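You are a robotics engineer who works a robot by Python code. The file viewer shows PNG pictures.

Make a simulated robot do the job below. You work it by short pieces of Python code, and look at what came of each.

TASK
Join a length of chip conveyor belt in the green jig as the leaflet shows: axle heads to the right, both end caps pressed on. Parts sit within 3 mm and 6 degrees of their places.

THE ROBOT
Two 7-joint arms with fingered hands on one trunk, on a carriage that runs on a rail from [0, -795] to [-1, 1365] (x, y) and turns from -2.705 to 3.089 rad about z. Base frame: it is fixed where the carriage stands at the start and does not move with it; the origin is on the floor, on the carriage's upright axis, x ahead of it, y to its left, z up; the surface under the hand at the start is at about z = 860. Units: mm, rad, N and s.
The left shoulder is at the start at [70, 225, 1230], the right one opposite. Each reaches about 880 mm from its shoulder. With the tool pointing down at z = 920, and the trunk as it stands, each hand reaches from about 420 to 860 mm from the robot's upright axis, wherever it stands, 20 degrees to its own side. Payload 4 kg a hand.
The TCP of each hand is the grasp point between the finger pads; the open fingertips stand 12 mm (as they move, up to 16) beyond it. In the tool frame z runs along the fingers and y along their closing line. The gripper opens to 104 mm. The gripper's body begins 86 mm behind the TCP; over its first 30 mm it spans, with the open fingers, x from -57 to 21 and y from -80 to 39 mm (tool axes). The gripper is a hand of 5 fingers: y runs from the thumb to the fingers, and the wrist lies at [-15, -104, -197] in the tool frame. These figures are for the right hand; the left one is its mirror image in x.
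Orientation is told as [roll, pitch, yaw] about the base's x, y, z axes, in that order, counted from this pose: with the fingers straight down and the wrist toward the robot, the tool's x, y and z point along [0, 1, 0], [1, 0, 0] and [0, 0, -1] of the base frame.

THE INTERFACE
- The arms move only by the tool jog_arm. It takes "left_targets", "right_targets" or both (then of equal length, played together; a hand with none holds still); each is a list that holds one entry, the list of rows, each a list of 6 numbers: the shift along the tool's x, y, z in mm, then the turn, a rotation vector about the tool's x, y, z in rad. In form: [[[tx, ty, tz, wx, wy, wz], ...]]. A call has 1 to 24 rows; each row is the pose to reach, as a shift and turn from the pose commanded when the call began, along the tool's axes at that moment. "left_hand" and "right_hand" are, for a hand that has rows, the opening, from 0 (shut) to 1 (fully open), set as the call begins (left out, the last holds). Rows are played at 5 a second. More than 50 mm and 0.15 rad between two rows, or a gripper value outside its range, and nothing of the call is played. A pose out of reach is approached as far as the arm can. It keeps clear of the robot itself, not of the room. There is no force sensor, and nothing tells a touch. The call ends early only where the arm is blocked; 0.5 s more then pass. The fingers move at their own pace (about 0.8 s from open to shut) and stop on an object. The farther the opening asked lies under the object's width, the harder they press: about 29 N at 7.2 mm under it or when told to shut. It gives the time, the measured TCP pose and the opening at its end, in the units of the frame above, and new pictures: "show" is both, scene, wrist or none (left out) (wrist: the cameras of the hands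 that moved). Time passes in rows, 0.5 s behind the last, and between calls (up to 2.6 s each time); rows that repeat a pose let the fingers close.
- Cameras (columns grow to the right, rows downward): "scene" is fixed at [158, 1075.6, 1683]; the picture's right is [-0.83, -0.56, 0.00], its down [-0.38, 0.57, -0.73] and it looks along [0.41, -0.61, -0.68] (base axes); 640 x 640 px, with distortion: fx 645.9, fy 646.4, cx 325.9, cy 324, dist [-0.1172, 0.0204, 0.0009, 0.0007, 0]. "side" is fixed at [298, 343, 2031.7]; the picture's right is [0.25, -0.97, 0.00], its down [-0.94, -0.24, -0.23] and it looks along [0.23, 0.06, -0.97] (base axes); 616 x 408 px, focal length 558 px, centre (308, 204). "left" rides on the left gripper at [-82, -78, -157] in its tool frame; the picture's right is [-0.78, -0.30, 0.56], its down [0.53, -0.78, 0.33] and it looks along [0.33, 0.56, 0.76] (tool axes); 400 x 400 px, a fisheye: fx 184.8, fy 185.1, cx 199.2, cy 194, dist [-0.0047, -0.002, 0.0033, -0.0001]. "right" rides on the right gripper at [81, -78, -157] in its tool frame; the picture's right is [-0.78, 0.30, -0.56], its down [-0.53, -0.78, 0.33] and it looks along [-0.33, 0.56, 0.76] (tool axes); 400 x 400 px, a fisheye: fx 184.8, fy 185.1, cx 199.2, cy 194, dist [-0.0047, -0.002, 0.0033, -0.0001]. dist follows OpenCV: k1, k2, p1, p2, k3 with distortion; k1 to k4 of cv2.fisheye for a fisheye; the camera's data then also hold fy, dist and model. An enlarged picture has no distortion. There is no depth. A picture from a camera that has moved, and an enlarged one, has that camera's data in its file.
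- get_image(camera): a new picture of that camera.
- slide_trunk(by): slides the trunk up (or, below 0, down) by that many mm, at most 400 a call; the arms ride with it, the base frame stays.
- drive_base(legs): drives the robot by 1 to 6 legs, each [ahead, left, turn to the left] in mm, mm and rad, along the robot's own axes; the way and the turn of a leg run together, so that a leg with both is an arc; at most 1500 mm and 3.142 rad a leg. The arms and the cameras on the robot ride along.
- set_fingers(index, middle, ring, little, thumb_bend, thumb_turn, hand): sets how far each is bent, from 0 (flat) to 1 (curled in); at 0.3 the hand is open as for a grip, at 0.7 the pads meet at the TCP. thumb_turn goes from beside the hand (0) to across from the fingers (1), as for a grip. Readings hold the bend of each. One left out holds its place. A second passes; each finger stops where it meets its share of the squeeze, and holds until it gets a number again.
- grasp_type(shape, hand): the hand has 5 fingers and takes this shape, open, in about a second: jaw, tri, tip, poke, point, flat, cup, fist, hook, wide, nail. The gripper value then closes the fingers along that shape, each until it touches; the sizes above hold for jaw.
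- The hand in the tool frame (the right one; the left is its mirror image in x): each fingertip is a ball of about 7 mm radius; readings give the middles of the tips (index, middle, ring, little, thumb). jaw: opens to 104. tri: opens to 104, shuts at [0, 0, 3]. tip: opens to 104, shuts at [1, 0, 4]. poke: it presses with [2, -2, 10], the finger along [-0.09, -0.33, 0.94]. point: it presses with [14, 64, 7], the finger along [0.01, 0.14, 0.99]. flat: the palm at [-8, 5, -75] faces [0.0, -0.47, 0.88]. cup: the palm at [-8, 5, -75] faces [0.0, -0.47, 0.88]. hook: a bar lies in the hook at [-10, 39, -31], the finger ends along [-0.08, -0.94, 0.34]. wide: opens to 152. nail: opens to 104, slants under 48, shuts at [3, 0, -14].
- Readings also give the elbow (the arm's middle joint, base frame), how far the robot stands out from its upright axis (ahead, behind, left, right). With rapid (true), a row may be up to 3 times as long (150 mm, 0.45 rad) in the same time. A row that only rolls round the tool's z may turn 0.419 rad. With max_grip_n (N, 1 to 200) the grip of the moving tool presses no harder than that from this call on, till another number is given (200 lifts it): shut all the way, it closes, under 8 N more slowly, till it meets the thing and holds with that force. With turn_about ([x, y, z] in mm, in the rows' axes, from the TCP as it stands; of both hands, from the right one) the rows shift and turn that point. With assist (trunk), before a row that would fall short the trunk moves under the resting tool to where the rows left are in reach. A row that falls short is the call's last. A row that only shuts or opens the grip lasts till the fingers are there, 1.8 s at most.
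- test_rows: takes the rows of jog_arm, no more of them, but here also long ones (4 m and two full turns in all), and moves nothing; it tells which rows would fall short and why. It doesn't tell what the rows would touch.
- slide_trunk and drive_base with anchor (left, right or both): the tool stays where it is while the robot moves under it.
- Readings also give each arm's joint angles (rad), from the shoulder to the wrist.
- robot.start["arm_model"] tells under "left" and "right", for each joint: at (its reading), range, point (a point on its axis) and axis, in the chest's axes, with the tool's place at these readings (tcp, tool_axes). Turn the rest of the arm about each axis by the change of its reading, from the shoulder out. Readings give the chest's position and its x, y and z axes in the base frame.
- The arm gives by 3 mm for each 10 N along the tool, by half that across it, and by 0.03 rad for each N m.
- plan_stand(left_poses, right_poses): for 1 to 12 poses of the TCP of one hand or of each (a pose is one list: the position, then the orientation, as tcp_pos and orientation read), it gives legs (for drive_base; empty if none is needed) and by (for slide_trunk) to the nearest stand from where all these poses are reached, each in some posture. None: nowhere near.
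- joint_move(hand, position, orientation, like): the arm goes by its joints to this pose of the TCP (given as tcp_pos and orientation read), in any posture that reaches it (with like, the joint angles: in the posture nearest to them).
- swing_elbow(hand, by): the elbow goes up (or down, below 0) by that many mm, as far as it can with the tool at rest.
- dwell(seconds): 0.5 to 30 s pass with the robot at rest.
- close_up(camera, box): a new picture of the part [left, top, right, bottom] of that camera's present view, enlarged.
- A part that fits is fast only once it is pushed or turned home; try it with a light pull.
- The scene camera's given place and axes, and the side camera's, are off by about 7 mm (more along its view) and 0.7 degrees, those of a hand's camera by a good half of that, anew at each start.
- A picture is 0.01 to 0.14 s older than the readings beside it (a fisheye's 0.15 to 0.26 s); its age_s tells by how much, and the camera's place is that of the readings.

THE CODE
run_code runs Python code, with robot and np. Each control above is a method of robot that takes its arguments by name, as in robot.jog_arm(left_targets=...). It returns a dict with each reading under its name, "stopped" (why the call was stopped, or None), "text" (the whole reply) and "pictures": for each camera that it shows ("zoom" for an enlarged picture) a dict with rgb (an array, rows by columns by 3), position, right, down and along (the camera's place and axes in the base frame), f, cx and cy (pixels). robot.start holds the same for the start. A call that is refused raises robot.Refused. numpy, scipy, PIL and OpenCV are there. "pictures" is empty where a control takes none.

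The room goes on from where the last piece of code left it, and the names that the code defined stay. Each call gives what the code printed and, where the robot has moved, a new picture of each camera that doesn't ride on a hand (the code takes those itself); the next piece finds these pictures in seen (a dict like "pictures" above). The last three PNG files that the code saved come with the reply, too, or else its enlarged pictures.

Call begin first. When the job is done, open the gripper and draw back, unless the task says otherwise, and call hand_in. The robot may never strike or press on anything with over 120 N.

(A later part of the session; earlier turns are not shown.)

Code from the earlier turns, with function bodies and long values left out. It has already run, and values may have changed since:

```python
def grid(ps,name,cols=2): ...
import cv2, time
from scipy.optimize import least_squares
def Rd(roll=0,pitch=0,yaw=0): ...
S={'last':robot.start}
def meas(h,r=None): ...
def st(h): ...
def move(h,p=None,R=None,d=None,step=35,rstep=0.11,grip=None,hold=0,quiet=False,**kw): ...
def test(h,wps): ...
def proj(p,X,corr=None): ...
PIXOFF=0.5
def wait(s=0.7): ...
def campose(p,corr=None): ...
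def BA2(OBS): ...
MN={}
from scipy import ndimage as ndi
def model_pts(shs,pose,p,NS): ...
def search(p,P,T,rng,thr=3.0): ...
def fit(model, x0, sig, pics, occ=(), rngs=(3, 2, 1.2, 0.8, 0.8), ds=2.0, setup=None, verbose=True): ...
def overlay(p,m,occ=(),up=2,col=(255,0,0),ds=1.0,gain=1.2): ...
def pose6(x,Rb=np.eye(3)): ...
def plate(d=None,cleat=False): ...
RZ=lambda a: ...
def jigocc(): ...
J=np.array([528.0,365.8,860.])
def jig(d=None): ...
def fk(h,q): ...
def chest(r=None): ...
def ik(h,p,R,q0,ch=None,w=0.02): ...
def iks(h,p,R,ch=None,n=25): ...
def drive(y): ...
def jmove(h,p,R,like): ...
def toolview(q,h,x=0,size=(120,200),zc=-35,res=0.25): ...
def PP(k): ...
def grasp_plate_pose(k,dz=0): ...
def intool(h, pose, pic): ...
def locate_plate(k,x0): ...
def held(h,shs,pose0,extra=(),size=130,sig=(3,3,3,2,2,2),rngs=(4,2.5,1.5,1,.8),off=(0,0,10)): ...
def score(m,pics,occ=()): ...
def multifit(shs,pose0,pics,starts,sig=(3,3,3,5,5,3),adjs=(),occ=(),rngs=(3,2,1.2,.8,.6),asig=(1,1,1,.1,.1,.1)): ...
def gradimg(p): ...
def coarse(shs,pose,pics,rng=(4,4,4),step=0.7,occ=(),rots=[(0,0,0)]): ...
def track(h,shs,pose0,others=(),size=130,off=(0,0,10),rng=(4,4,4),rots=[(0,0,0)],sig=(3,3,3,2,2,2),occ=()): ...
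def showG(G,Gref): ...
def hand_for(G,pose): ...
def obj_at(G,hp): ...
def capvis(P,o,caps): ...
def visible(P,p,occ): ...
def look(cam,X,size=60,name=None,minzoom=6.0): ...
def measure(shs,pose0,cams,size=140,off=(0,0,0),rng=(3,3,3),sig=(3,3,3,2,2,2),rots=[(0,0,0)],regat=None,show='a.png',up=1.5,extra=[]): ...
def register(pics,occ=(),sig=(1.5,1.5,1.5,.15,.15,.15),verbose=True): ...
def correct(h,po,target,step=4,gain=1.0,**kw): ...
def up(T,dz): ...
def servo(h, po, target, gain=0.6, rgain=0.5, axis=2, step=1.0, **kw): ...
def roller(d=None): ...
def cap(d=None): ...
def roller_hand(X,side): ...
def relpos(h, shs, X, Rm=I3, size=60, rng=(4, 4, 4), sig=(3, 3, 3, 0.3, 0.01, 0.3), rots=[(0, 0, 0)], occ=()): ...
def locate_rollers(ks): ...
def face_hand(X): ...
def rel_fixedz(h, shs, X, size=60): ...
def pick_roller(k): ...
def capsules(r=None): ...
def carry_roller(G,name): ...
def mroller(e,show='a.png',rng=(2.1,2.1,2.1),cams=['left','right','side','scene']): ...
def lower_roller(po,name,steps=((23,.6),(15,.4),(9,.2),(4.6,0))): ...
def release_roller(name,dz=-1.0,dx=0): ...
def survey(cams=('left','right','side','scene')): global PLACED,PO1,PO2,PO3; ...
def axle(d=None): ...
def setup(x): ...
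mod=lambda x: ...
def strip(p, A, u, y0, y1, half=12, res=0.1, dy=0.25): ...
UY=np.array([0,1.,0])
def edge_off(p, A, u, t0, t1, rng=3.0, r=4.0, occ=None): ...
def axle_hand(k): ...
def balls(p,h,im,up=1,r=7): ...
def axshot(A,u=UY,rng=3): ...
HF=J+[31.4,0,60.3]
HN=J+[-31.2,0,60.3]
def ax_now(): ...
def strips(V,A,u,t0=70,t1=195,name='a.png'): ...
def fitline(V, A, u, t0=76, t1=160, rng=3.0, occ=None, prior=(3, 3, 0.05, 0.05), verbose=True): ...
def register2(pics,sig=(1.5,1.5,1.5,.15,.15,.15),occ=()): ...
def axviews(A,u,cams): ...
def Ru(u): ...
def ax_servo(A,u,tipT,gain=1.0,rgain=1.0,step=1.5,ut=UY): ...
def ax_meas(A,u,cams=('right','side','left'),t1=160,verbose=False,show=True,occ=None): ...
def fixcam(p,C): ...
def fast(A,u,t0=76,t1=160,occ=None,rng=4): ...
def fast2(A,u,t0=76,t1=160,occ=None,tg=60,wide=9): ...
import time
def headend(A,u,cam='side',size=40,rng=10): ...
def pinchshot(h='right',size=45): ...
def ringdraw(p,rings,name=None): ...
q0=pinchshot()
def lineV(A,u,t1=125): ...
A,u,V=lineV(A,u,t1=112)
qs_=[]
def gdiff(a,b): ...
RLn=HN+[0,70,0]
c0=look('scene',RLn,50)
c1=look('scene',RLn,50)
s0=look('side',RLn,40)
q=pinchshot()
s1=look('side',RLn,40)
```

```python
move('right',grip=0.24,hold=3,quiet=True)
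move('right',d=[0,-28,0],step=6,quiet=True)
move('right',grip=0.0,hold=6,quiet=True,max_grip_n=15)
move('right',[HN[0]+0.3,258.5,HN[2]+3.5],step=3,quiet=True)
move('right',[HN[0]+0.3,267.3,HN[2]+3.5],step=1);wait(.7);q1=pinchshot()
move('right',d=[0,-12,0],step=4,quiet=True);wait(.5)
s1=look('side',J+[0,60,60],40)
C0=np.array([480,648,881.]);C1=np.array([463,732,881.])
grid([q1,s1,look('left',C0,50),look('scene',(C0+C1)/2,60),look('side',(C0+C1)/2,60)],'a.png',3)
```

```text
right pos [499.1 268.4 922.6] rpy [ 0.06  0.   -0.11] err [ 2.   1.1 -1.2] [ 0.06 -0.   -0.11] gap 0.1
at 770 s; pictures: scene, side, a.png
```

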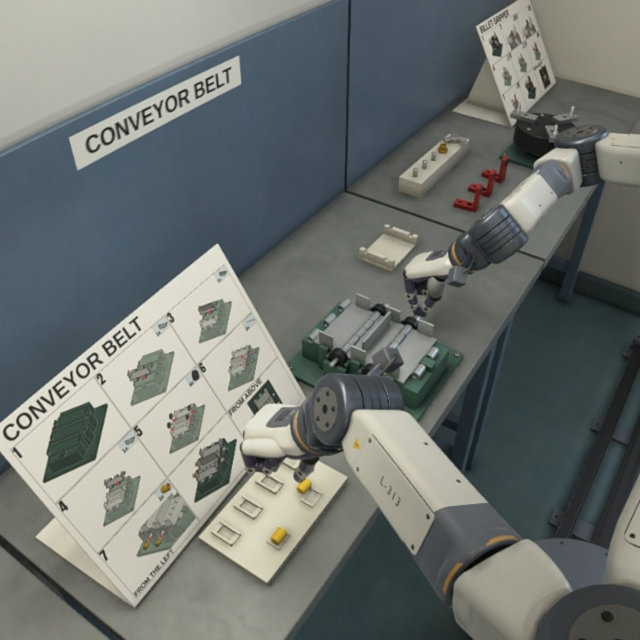

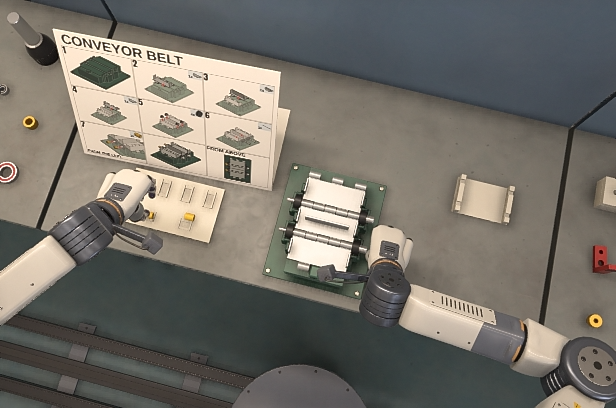

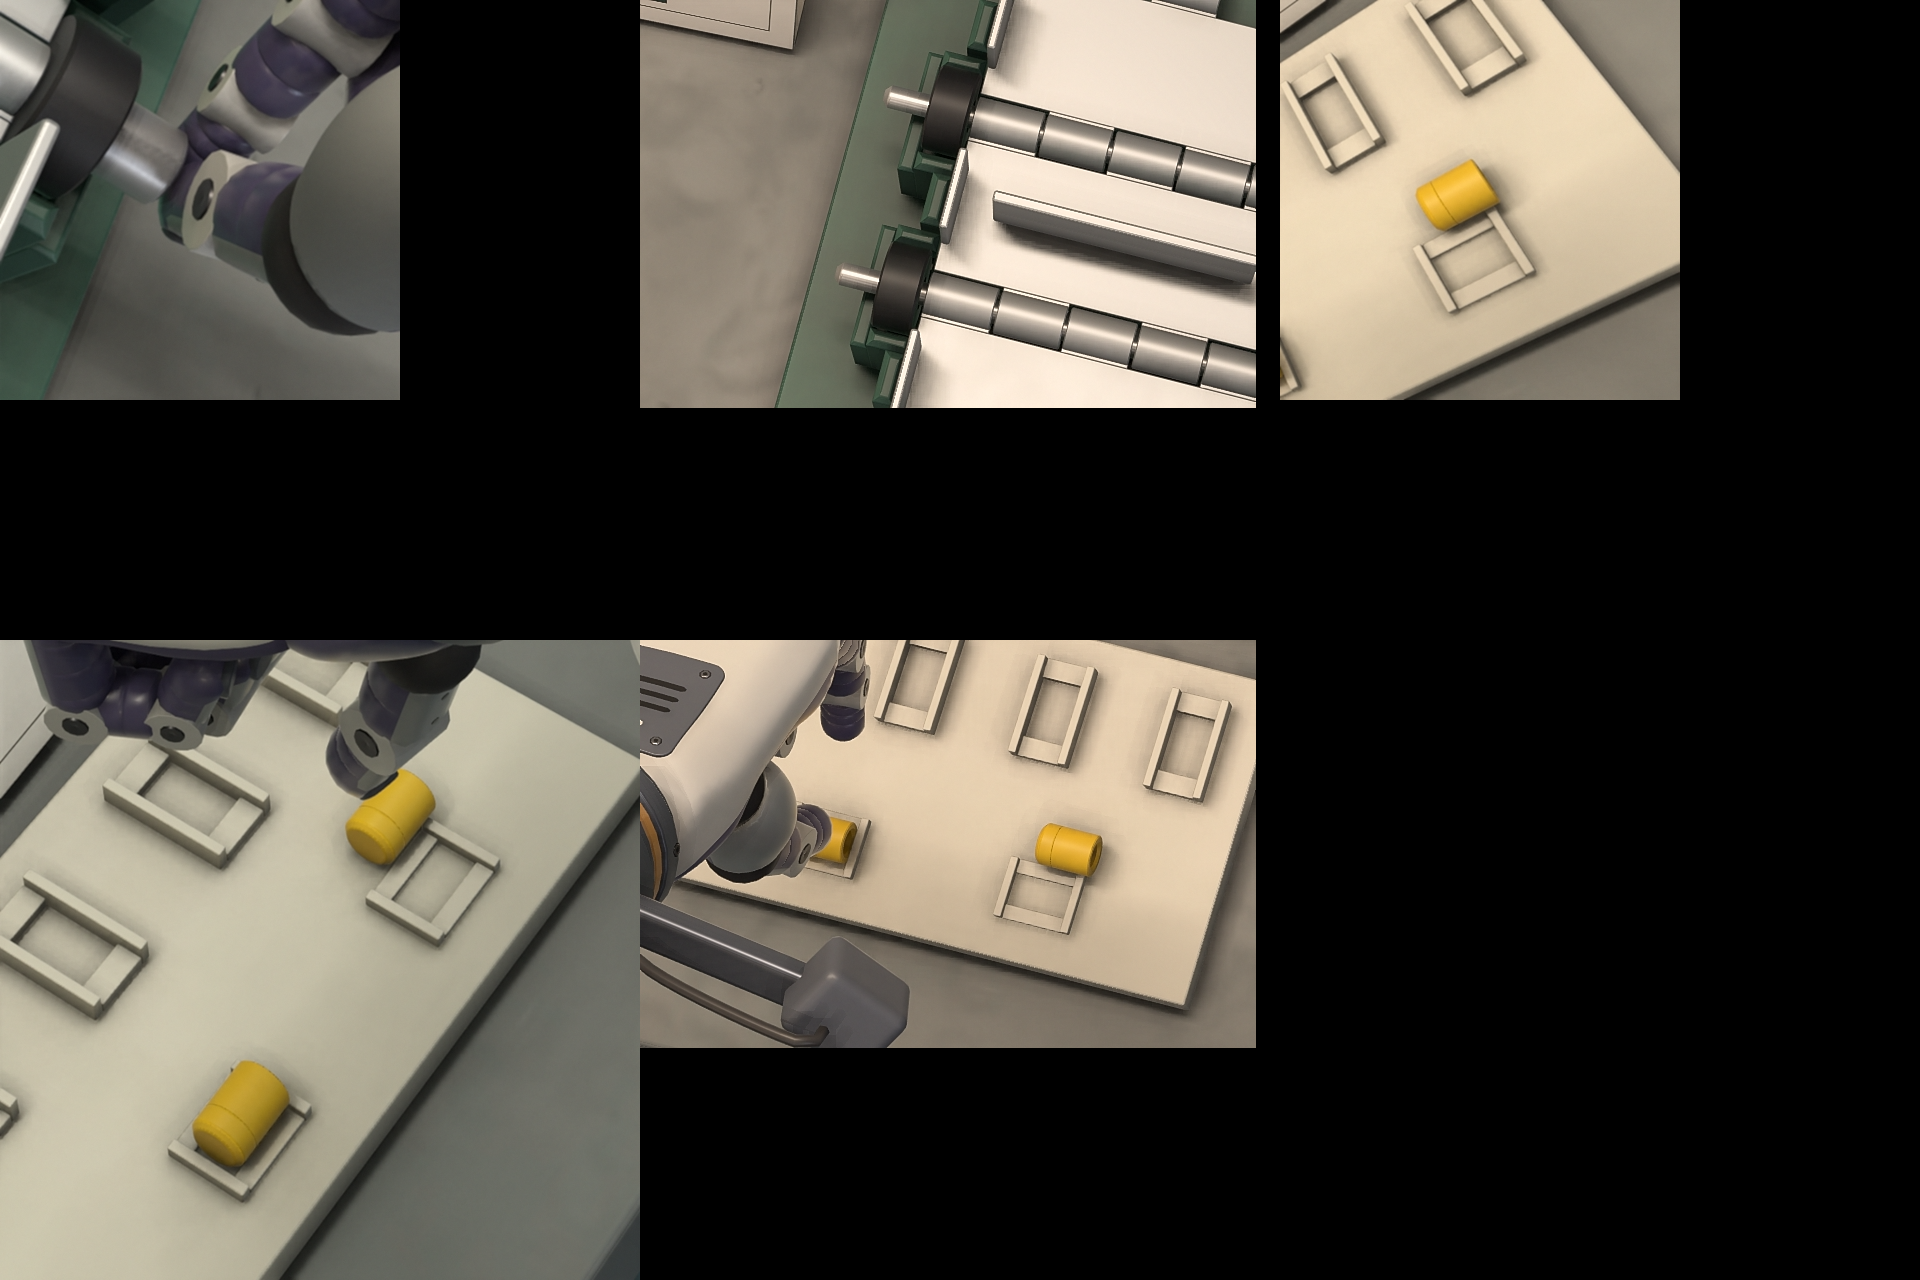

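```python
from scipy.spatial import ConvexHull
def ymask(p):
    im=cv2.GaussianBlur(np.asarray(p['rgb']).astype(np.float32),(0,0),0.7)
    return ((im[...,0]+im[...,1])/2-im[...,2])/((im[...,0]+im[...,1])/2+8)
def ycont(p,C,thr=0.46):
    m=ymask(p);uv=proj(p,C);px=np.linalg.norm(proj(p,C+campose(p)[1][:,0])-uv) if False else None
    M=cv2.resize(m,None,fx=4,fy=4,interpolation=cv2.INTER_LINEAR)>thr
    lab,n=ndi.label(M);best=None
    for k in range(1,n+1):
        yy,xx=np.nonzero(lab==k)
        if len(yy)<800: continue
        d=np.hypot(xx.mean()/4-uv[0],yy.mean()/4-uv[1])
        if best is None or d<best[0]: best=(d,k)
    if best is None: return None
    cs,_=cv2.findContours((lab==best[1]).astype(np.uint8),cv2.RETR_EXTERNAL,cv2.CHAIN_APPROX_NONE)
    c=max(cs,key=len)[:,0].astype(float);c=(c+0.5)/4-0.5+PIXOFF
    return c[::max(1,len(c)//160)]
ANG=np.linspace(0,2*np.pi,48,endpoint=False)
def cap_pts(C,v,dims):
    r,L,c1,c2=dims;e1=np.cross(v,[0,0,1.]);e1/=np.linalg.norm(e1);e2=np.cross(e1,v)
    ring=np.cos(ANG)[:,None]*e1+np.sin(ANG)[:,None]*e2
    return np.vstack([C+v*t+ring*rr for t,rr in [(-L/2,r-c1),(-L/2+c1,r),(L/2-c2,r),(L/2-.3*c2,r-.3*c2),(L/2,r-c2)]])
def vdir(a,b): v=np.array([a,1,b]);return v/np.linalg.norm(v)
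def hulld(p,C,v,dims,c):
    uv=proj(p,cap_pts(C,v,dims));H=ConvexHull(uv).equations
    sc=np.linalg.norm(proj(p,C+np.cross(v,campose(p)[0]-C)/np.linalg.norm(np.cross(v,campose(p)[0]-C)))-proj(p,C))
    return (c@H[:,:2].T+H[:,2]).max(1)/sc
CAPD=np.array([7.5,19.5,.6,1.8])
def capfit(ps,C,v=UY,dims=None,free=False,show='a.png',prior=(5,5,5,.2,.2),verbose=True):
    dims=CAPD if dims is None else dims
    cs=[ycont(p,C) for p in ps];use=[(p,c) for p,c in zip(ps,cs) if c is not None]
    x0=np.r_[C,v[0]/v[1],v[2]/v[1],dims[:2],dims[3]];sg=np.r_[prior,[1,2,1] if free else [1e-3]*3]
    D=lambda x:np.array([x[5],x[6],dims[2],x[7]])
    x=x0.copy();W=[np.ones(len(c)) for p,c in use]
    for it,s in enumerate((3,1.5,.8,.5,.3,.25)):
        f=lambda x:np.concatenate([hulld(p,x[:3],vdir(x[3],x[4]),D(x),c)*w for (p,c),w in zip(use,W)]+[(x-x0)/sg*.6])
        x=least_squares(f,x,x_scale=np.r_[1,1,1,.05,.05,1,1,1],diff_step=None,max_nfev=15).x
        W=[]
        for p,c in use:
            d=hulld(p,x[:3],vdir(x[3],x[4]),D(x),c);W.append(np.where(d<0,1/(1+(d/s)**2),1/(1+(d/(3*s))**2)))
    C,v=x[:3],vdir(x[3],x[4])
    if verbose: print('cap',C,'relJ',C-J,'slope',np.degrees(v[[0,2]]),'dims',D(x),[(p['cam'],round(float((w>.5).mean()),2)) for (p,c),w in zip(use,W)])
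    if show:
        ims=[]
        for p in ps:
            uv=proj(p,cap_pts(C,v,D(x)));h=uv[ConvexHull(uv).vertices];c0=h.mean(0);s=max(np.ptp(h,axis=0).max()*1.3,40)
            Mx=np.array([[200/s,0,200-c0[0]*200/s],[0,200/s,200-c0[1]*200/s]]);M2=Mx.copy();M2[:,2]+=Mx[0,0]*PIXOFF
            im=cv2.warpAffine(np.asarray(p['rgb']).astype(np.uint8),M2,(400,400),flags=cv2.INTER_CUBIC)
            cv2.polylines(im,[((h@Mx[:,:2].T+Mx[:,2])*8).astype(np.int32)],True,(255,0,0),1,cv2.LINE_AA,3);ims.append(im)
        grid(ims,show,len(ims))
    return C,v,D(x)
print(PIXOFF)
move('left',[480,560,1010],Rd(0,-20,0),quiet=True);move('left',[488,470,1010],Rd(0,-20,0),quiet=True);wait(.7)
C0,v0,d0=capfit([look('side',C0,40),look('scene',C0,40)],C0,free=True,show='a.png')
C1,v1,d1=capfit([look('side',C1,40),look('scene',C1,40)],C1,free=True,show='b.png')
```

```text
0.5
cap [480.47 648.94 881.25] relJ [-47.53 283.14  21.25] slope [ 0.19 -0.12] dims [ 7.32 19.85  0.6   2.03] [('side', 0.99), ('scene', 0.9)]
cap [463.33 734.22 881.5 ] relJ [-64.67 368.42  21.5 ] slope [-1.07  3.75] dims [ 7.4  19.65  0.6   1.91] [('side', 0.92), ('scene', 0.96)]
at 774 s; pictures: scene, side, a.png, b.png
```

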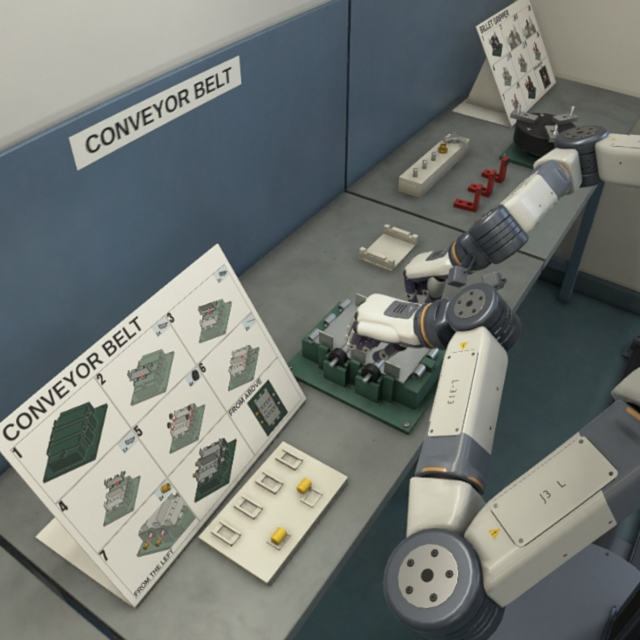

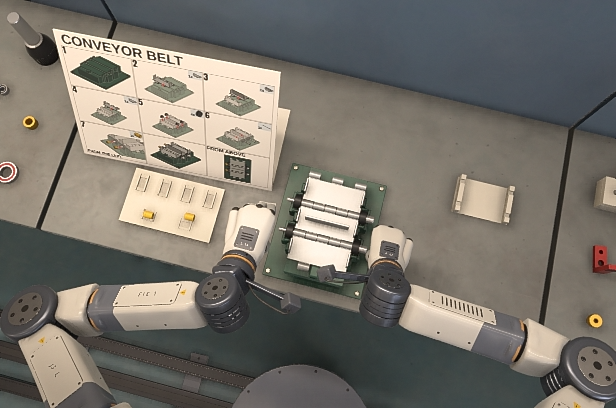

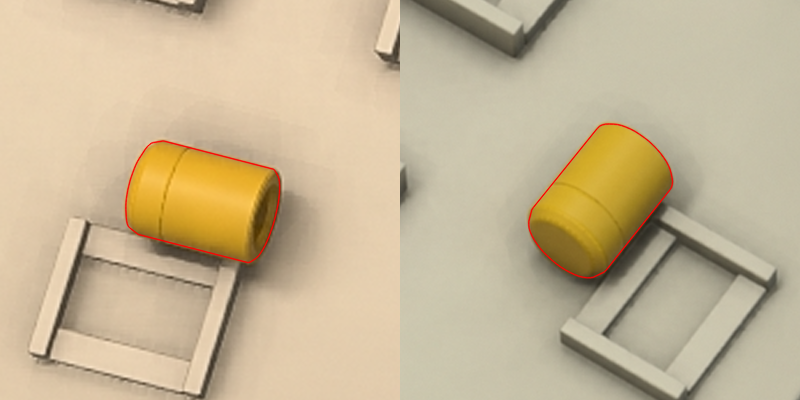

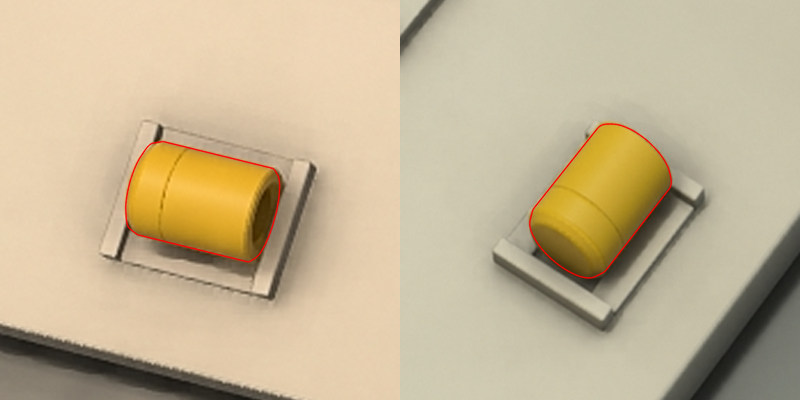

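```python
CAPD=np.array([7.4,19.8,.6,2.0])
move('left',[480,560,1000],Rd(0,-15,0),quiet=True);move('left',[480.8,652,960],Rd(0,0,0),quiet=True)
move('left',[480.8,652,904],step=12,grip=0.23);wait(.8);st('left')
print(S['last']['left_fingertips'])
ql=look('left',C0,45)
Cl,vl,_=capfit([ql],C0,show='b.png')
qs=look('side',C0,40);qc=look('scene',C0,40)
grid([ql,qs,qc],'a.png',3)
```

```text
left pos [479.5 653.  902.1] rpy [-0.11  0.11 -0.06] err [-1.3  1.  -1.9] [-0.11  0.11 -0.06] gap 24.8
left pos [479.4 652.9 902.3] rpy [-0.11  0.   -0.06] err [-1.4  0.9 -1.7] [-0.11  0.   -0.06] gap 24.8
[[-0.8, 17.6, 4.7], [9.9, -4.5, -46.9], [25.8, -7.8, -55.0], [37.4, -7.4, -62.8], [-0.1, -20.8, 3.5]]
cap [480.62 649.35 879.11] relJ [-47.38 283.55  19.11] slope [ 1.31 -2.16] dims [ 7.4 19.8  0.6  2. ] [('left', 0.97)]
at 778 s; pictures: scene, side, b.png, a.png
```

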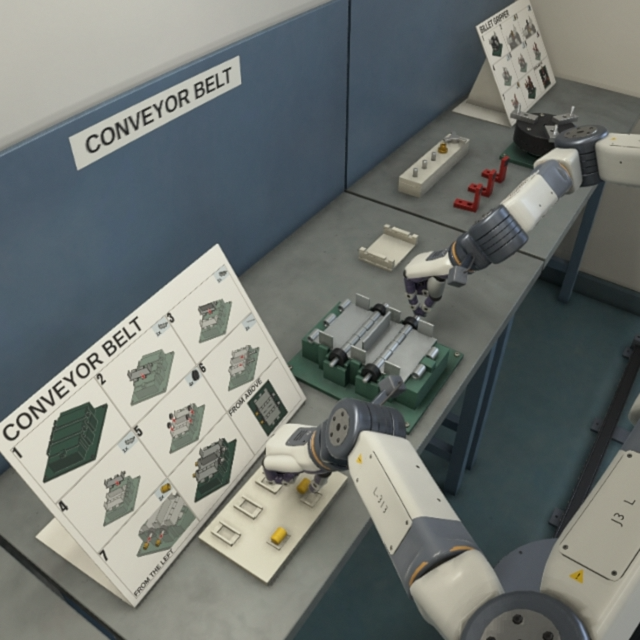

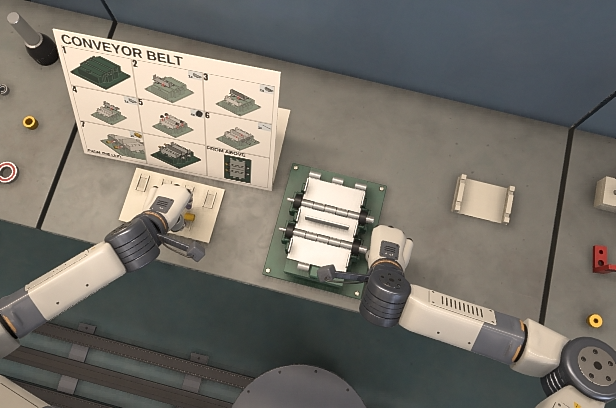

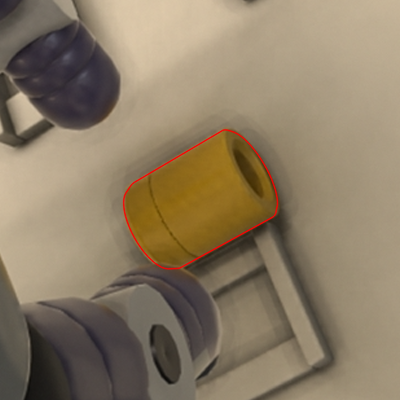

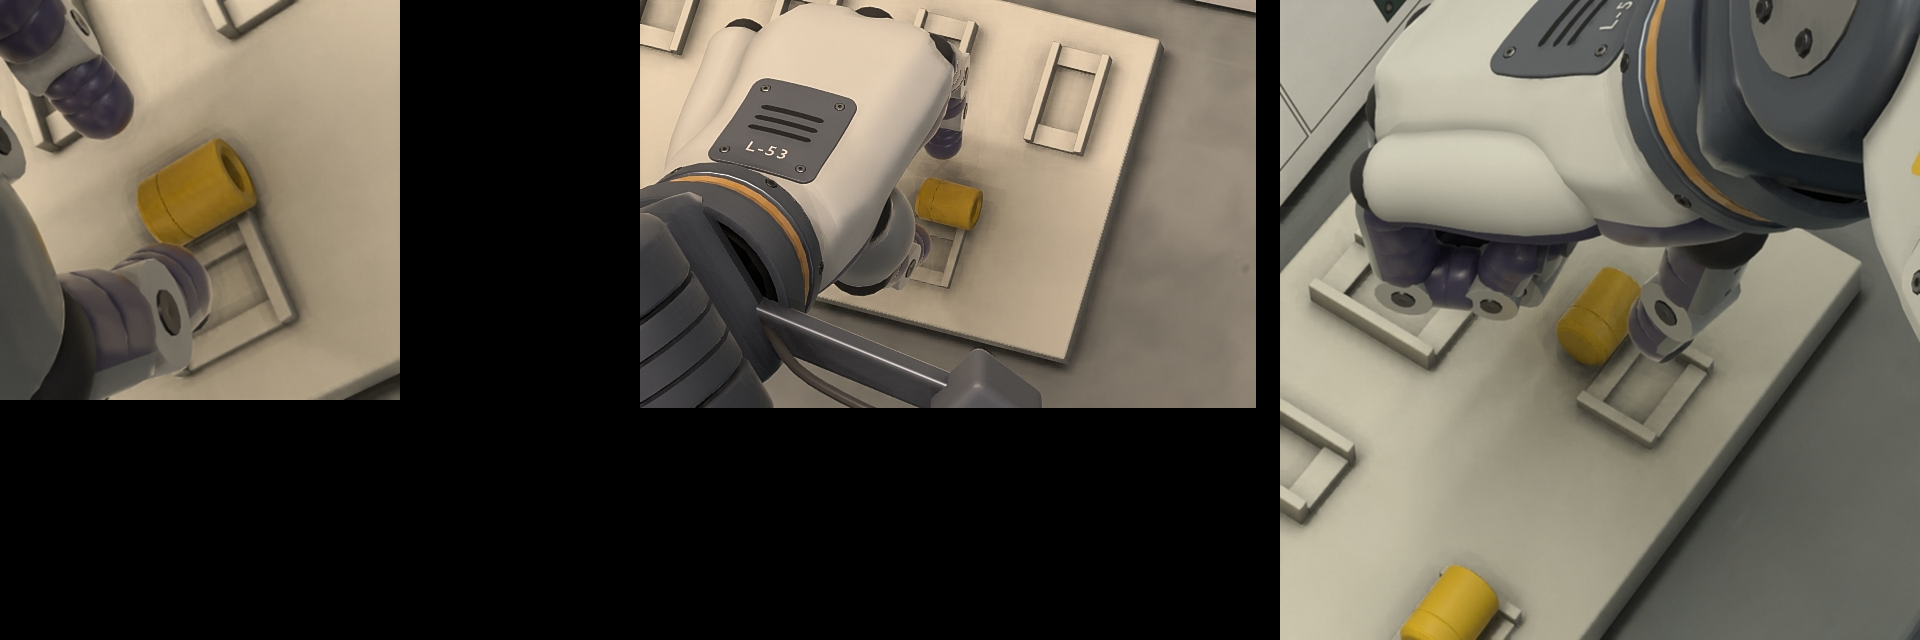

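```python
move('left',[482,652,885.2],step=3);wait(.8);st('left')
print(S['last']['left_fingertips'])
ql=look('left',C0,45)
Cl,vl,_=capfit([ql],C0,show=None);print(Cl-meas('left')[0])
qs=look('side',C0,40);qc=look('scene',C0,40)
grid([balls(ql,'left',np.array(ql['rgb']).copy()),qs,balls(qc,'left',np.array(qc['rgb']).copy())],'a.png',3)
```

```text
left pos [480.2 652.5 884.6] rpy [-0.11  0.   -0.06] err [-1.8  0.5 -0.6] [-0.11  0.   -0.06] gap 24.5
left pos [480.2 652.7 884.5] rpy [-0.11  0.11 -0.06] err [-1.8  0.7 -0.7] [-0.11  0.11 -0.06] gap 25.0
[[-0.8, 17.6, 4.7], [9.9, -4.5, -46.9], [25.8, -7.8, -55.0], [37.4, -7.4, -62.8], [0.3, -18.6, 2.8]]
cap [480.38 649.78 880.05] relJ [-47.62 283.98  20.05] slope [ 1.12 -1.87] dims [ 7.4 19.8  0.6  2. ] [('left', 1.0)]
[ 0.18 -2.92 -4.45]
at 780 s; pictures: scene, side, a.png
```

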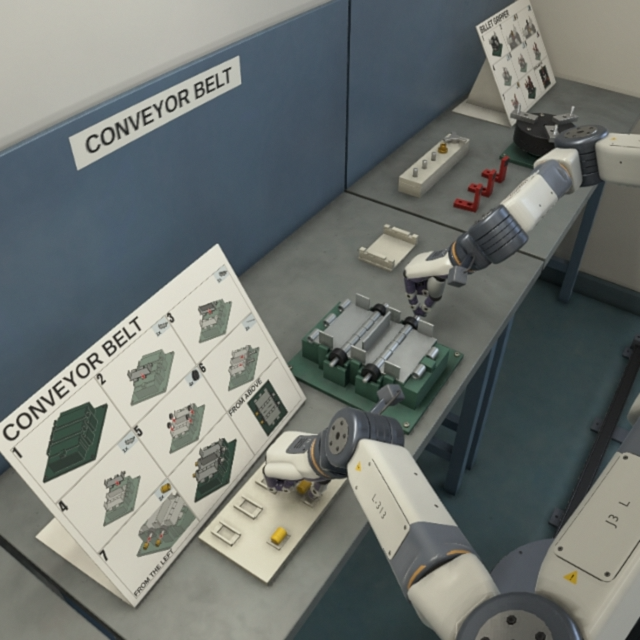

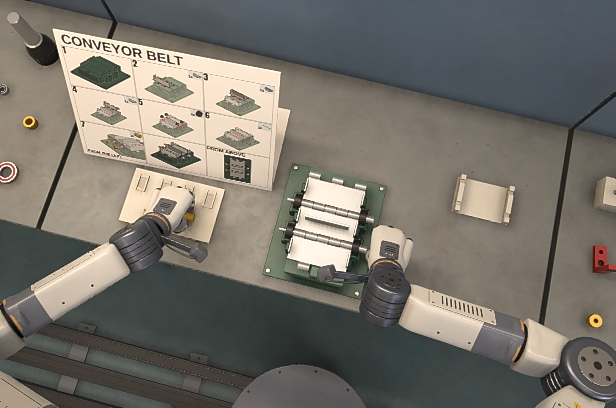

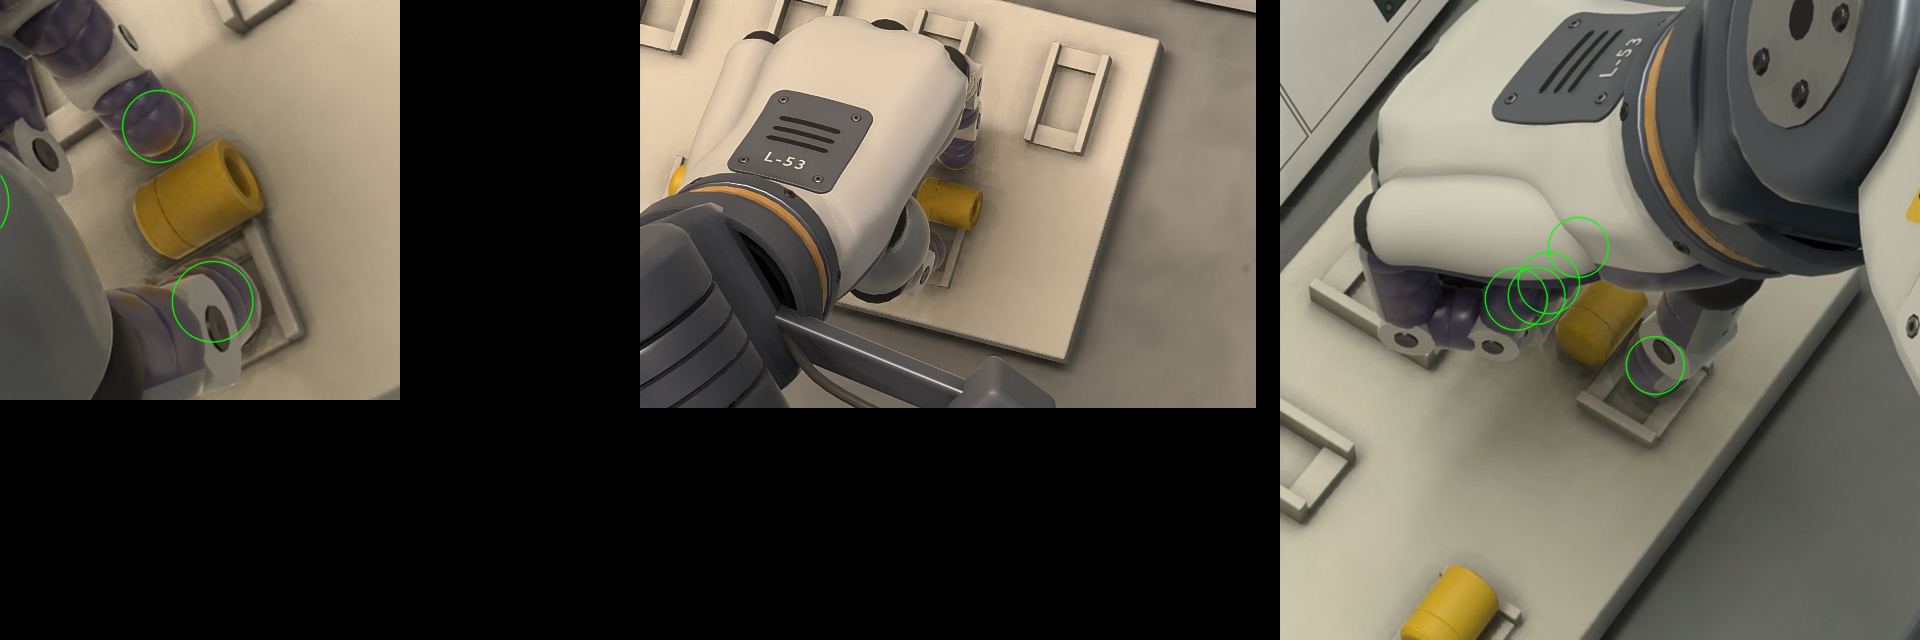

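```python
move('left',d=[0.2,0,-0.8],quiet=True)
move('left',grip=0.07,hold=10,max_grip_n=6);wait(.5)
qa=pinchshot('left');print(S['last']['left_fingertips'])
move('left',d=[0,0,14],step=2.5);wait(.8)
print(S['last']['left_fingertips'])
ql=pinchshot('left')
Cl,vl,_=capfit([ql],C0+[0,0,14],show='b.png');print(Cl-meas('left')[0])
qs=look('side',C0,40);qc=look('scene',C0,40)
grid([qa,ql,qs,qc],'a.png',2)
```

```text
left pos [480.4 652.9 884.2] rpy [-0.11  0.   -0.06] err [-1.8  0.9 -0.2] [-0.11  0.   -0.06] gap 10.3
[[-0.2, 13.3, 4.2], [8.6, -2.0, -59.5], [24.5, -5.5, -65.8], [37.4, -5.7, -70.0], [-0.2, -11.4, 3.2]]
left pos [478.  653.2 897.1] rpy [-0.11  0.   -0.06] err [-4.2  1.2 -1.3] [-0.11  0.   -0.06] gap 11.4
[[-0.2, 13.3, 4.2], [8.6, -2.0, -59.5], [24.5, -5.5, -65.8], [37.4, -5.7, -70.0], [-1.0, -11.9, 2.8]]
cap [479.79 650.65 892.49] relJ [-48.21 284.85  32.49] slope [ 1.54 -1.29] dims [ 7.4 19.8  0.6  2. ] [('left', 0.74)]
[ 1.79 -2.65 -4.61]
at 787 s; pictures: scene, side, b.png, a.png
```

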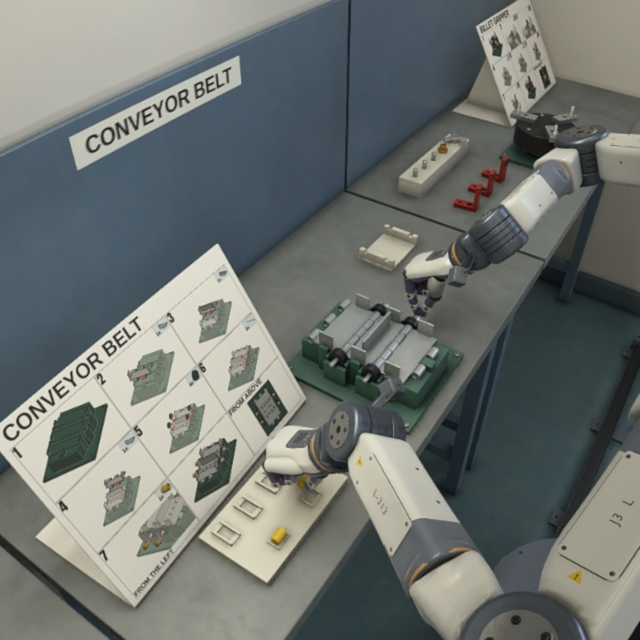

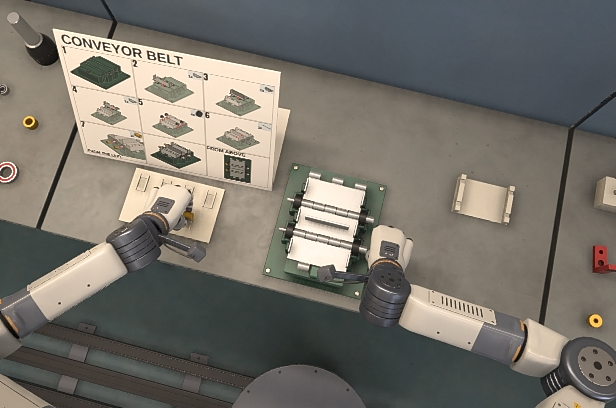

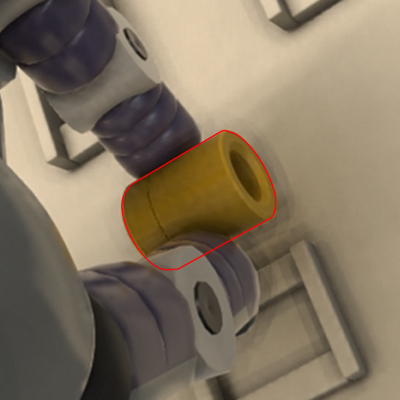

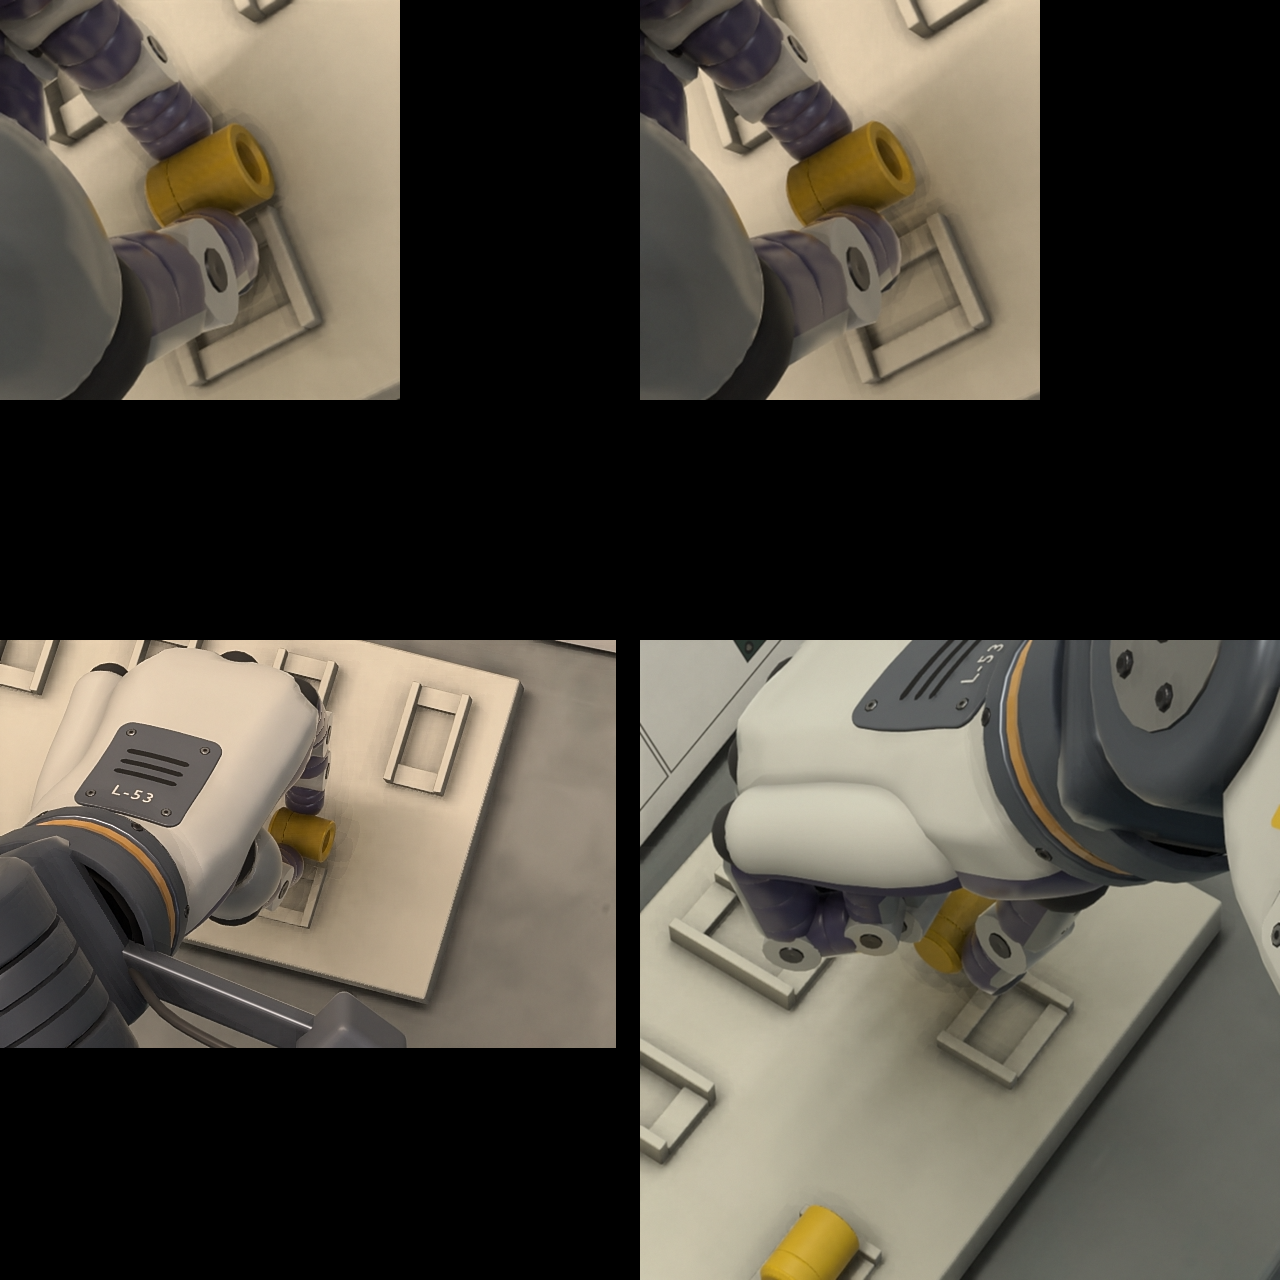

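```python
RB=Rd(28,0,0);TB=np.array([0.5,-1.0,3.7])
def backpos(H,dy=0): return np.array([H[0],267.8+dy,H[2]])-RB@TB
print(test('right',[(backpos(HN,-10),RB),(backpos(HN,3),RB),(backpos(HF,3),RB)])['text'][:200])
move('right',backpos(HN,-12),RB,rstep=.08,quiet=True)
move('right',backpos(HN,-3),step=3,quiet=True);move('right',backpos(HN,0),step=1)
move('left',d=[0,0,50],step=10,quiet=True)
move('left',[HN[0]-0.5,500,948],step=18,quiet=True)
move('left',[HN[0]-0.5,480,HN[2]+5],step=6);wait(.8)
Cc=meas('left')[0]+[1.8,-2.7,-4.6]
ql=look('left',Cc-UY*12,55);qs=look('side',Cc,40);qc=look('scene',Cc,40);qr=look('right',Cc,40)
grid([ql,qs,qc,qr,pinchshot('right')],'a.png',3)
```

```text
every row is in reach
right fingertips at the last pose, as now bent (base frame): [[565.0, 273.0, 920.0], [558.0, 234.0, 971.0], [556.0, 216.0, 969.0], [555.0, 203.0, 968.0], [557.0, 270.0, 920.0]]
every row is in reach
right fingertips at the last pose, as now bent (base frame): [[565.0, 273.0, 920.0], [558.0, 234.0, 971.0], [556.0, 216.0, 969.0], [555.0, 203.0, 968.0], [557.0, 270.0, 920.0]]
right pos [498.9 266.  922.5] rpy [27.73 -0.06 -0.11] err [ 1.1   0.38 -0.83] [-0.27 -0.06 -0.11] gap 0.1
left pos [494.4 481.4 924.1] rpy [ 0.    0.17 -0.06] err [-1.9  1.4 -1.2] [ 0.    0.17 -0.06] gap 9.7
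at 796 s; pictures: scene, side, a.png
```

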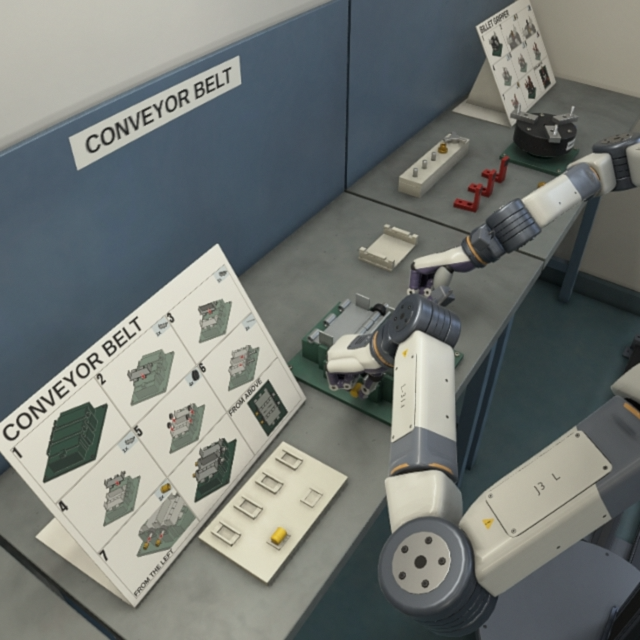

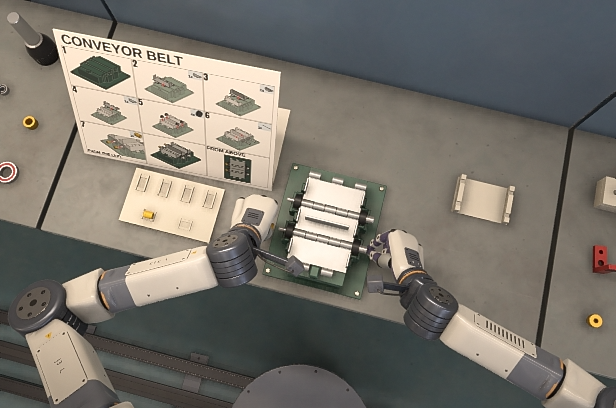

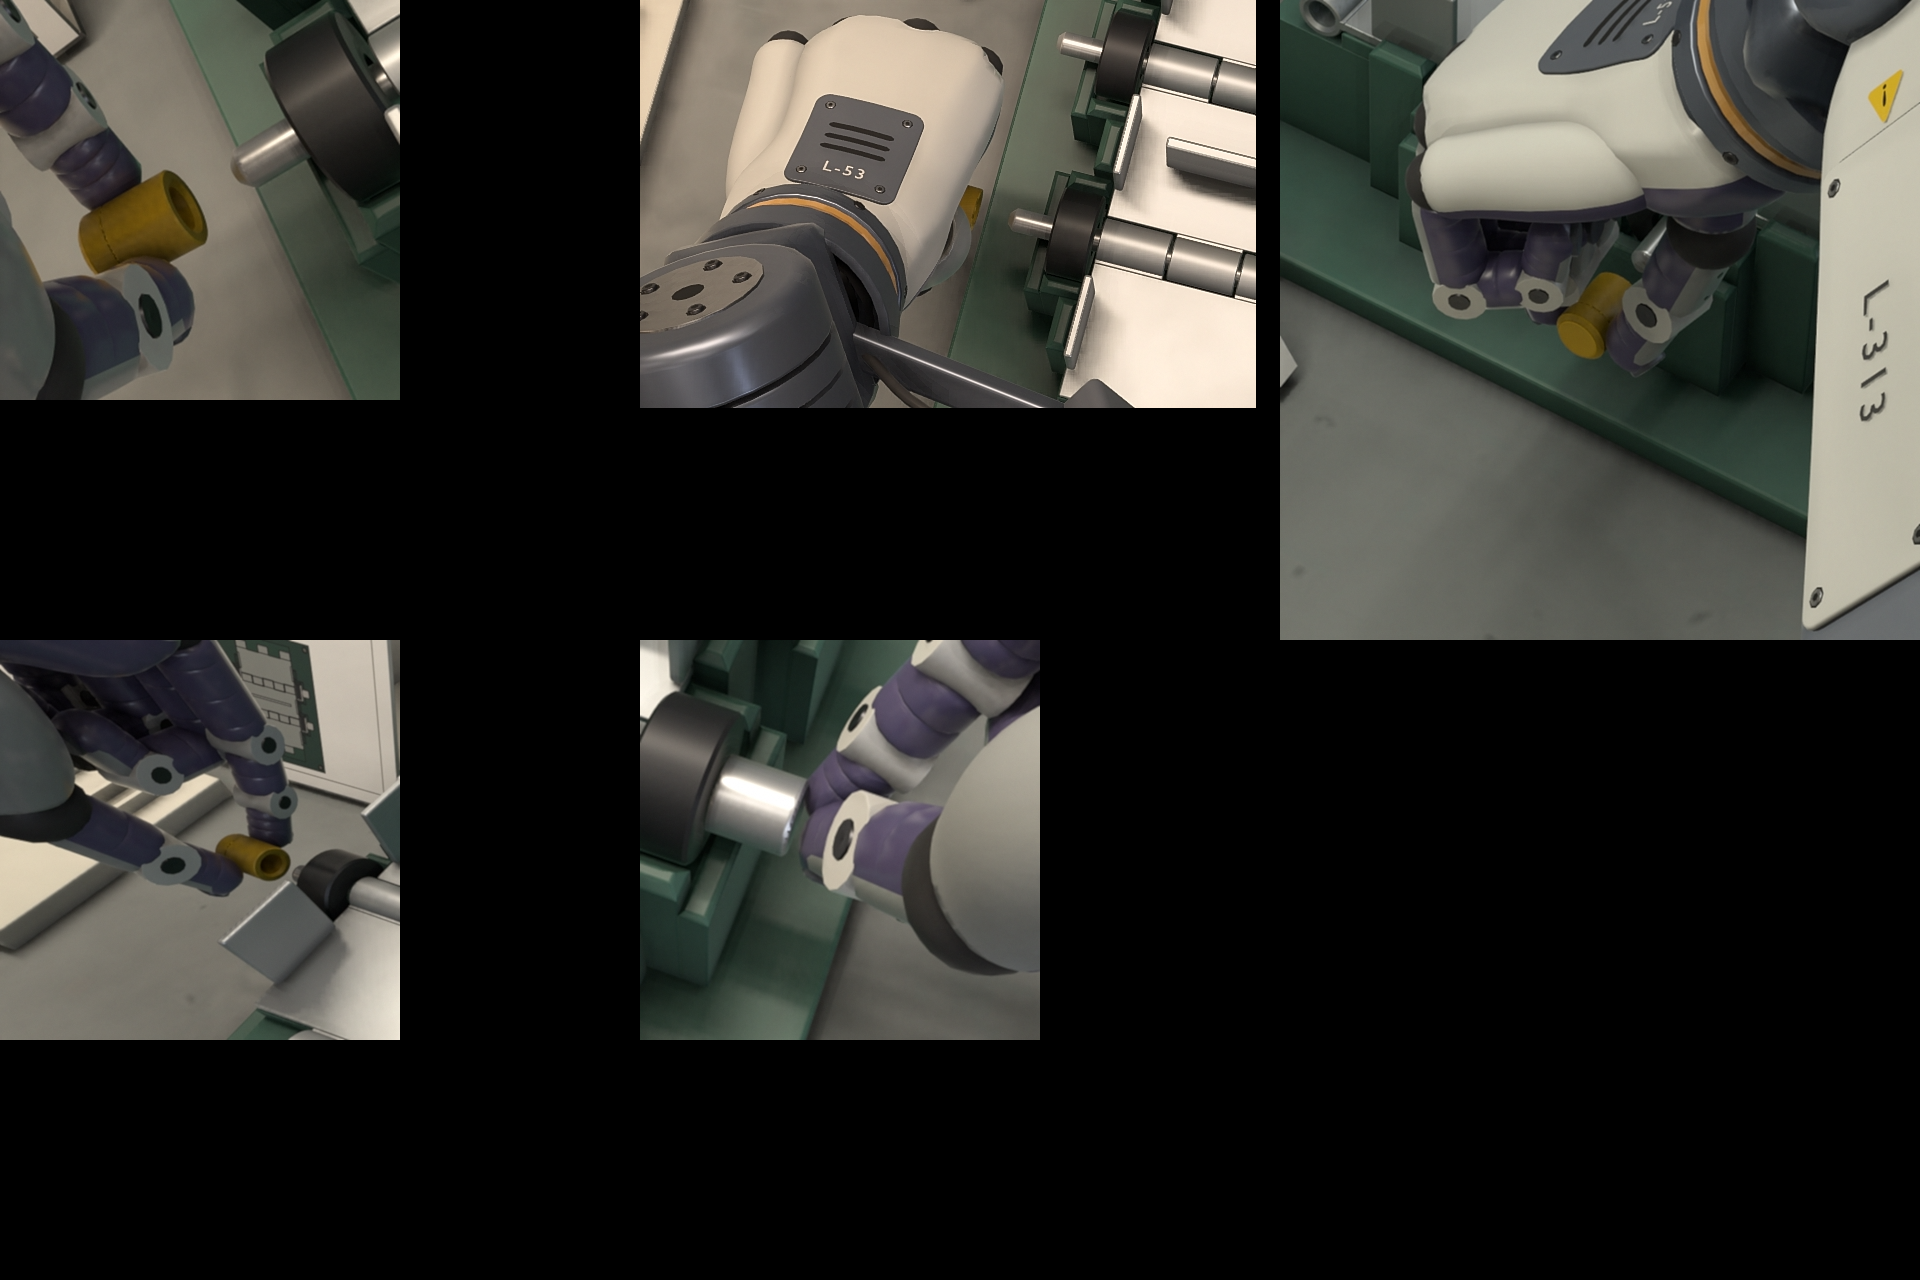

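```python
def capviews(Cc,H,cams=('left','scene','right','side'),reg=True):
    ps=[]
    for c in cams:
        p=look(c,Cc-UY*8,50 if c=='left' else 40)
        if c in MN and reg:
            ex=[look(c,J+[a,55,50],110) for a in(-55,55)]+[look(c,J+[0,0,50],170)]
            print(' ',c,register2([p]+ex))
        ps.append(p)
    return ps
def tipshow(ps,H,C,v,name='b.png'):
    ims=[]
    for p in ps:
        c0=proj(p,H+[0,96,0]);s=np.linalg.norm(proj(p,H+[15,96,0])-proj(p,H+[-15,96,0]));k=250/s
        Mx=np.array([[k,0,250-c0[0]*k],[0,k,250-c0[1]*k]]);M2=Mx.copy();M2[:,2]+=k*PIXOFF
        im=cv2.warpAffine(np.clip(np.asarray(p['rgb'])*1.3,0,255).astype(np.uint8),M2,(500,500),flags=cv2.INTER_CUBIC)
        for Q,col in ((cap_pts(C,v,CAPD),(255,0,0)),(cap_pts(H+[0,83,0],UY,[4,16.4,0.01,2.0]),(0,255,255))):
            uv=proj(p,Q);h=uv[ConvexHull(uv).vertices]
            cv2.polylines(im,[((h@Mx[:,:2].T+Mx[:,2])*8).astype(np.int32)],True,col,1,cv2.LINE_AA,3)
        ims.append(im)
    grid(ims,name,len(ims))
t_=time.time()
ps=capviews(Cc,HN)
Cc,vc,_=capfit(ps,Cc,show=None);print('mouth',Cc-vc*9.9-HN,time.time()-t_)
for p in ps: print(p['cam'],edge_off(p,HN,UY,80,88,rng=2))
tipshow(ps,HN,Cc,vc)
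```

```text
left [ 2.69  0.89  0.12 -0.16  0.07 -0.17  0.48]
  right [-0.01 -0.89 -0.54  0.18 -0.01  0.09  0.52]
cap [496.57 478.2  920.19] relJ [-31.43 112.4   60.19] slope [1.41 1.59] dims [ 7.4 19.8  0.6  2. ] [('left', 0.56), ('scene', 0.6), ('right', 0.32), ('side', 0.31)]
mouth [ -0.47 102.51  -0.39] 37.87432312965393
left (np.float64(-0.5000000000000266), np.float64(7.008043076805185), array([ 0.91, -0.  ,  0.42]))
scene None
right (np.float64(-0.5000000000000266), np.float64(2.087776466041785), array([ 0.91, -0.  ,  0.41]))
side (np.float64(-0.400000000000027), np.float64(5.445245373556964), array([ 0.98, -0.  ,  0.17]))
at 796 s; pictures: b.png
```

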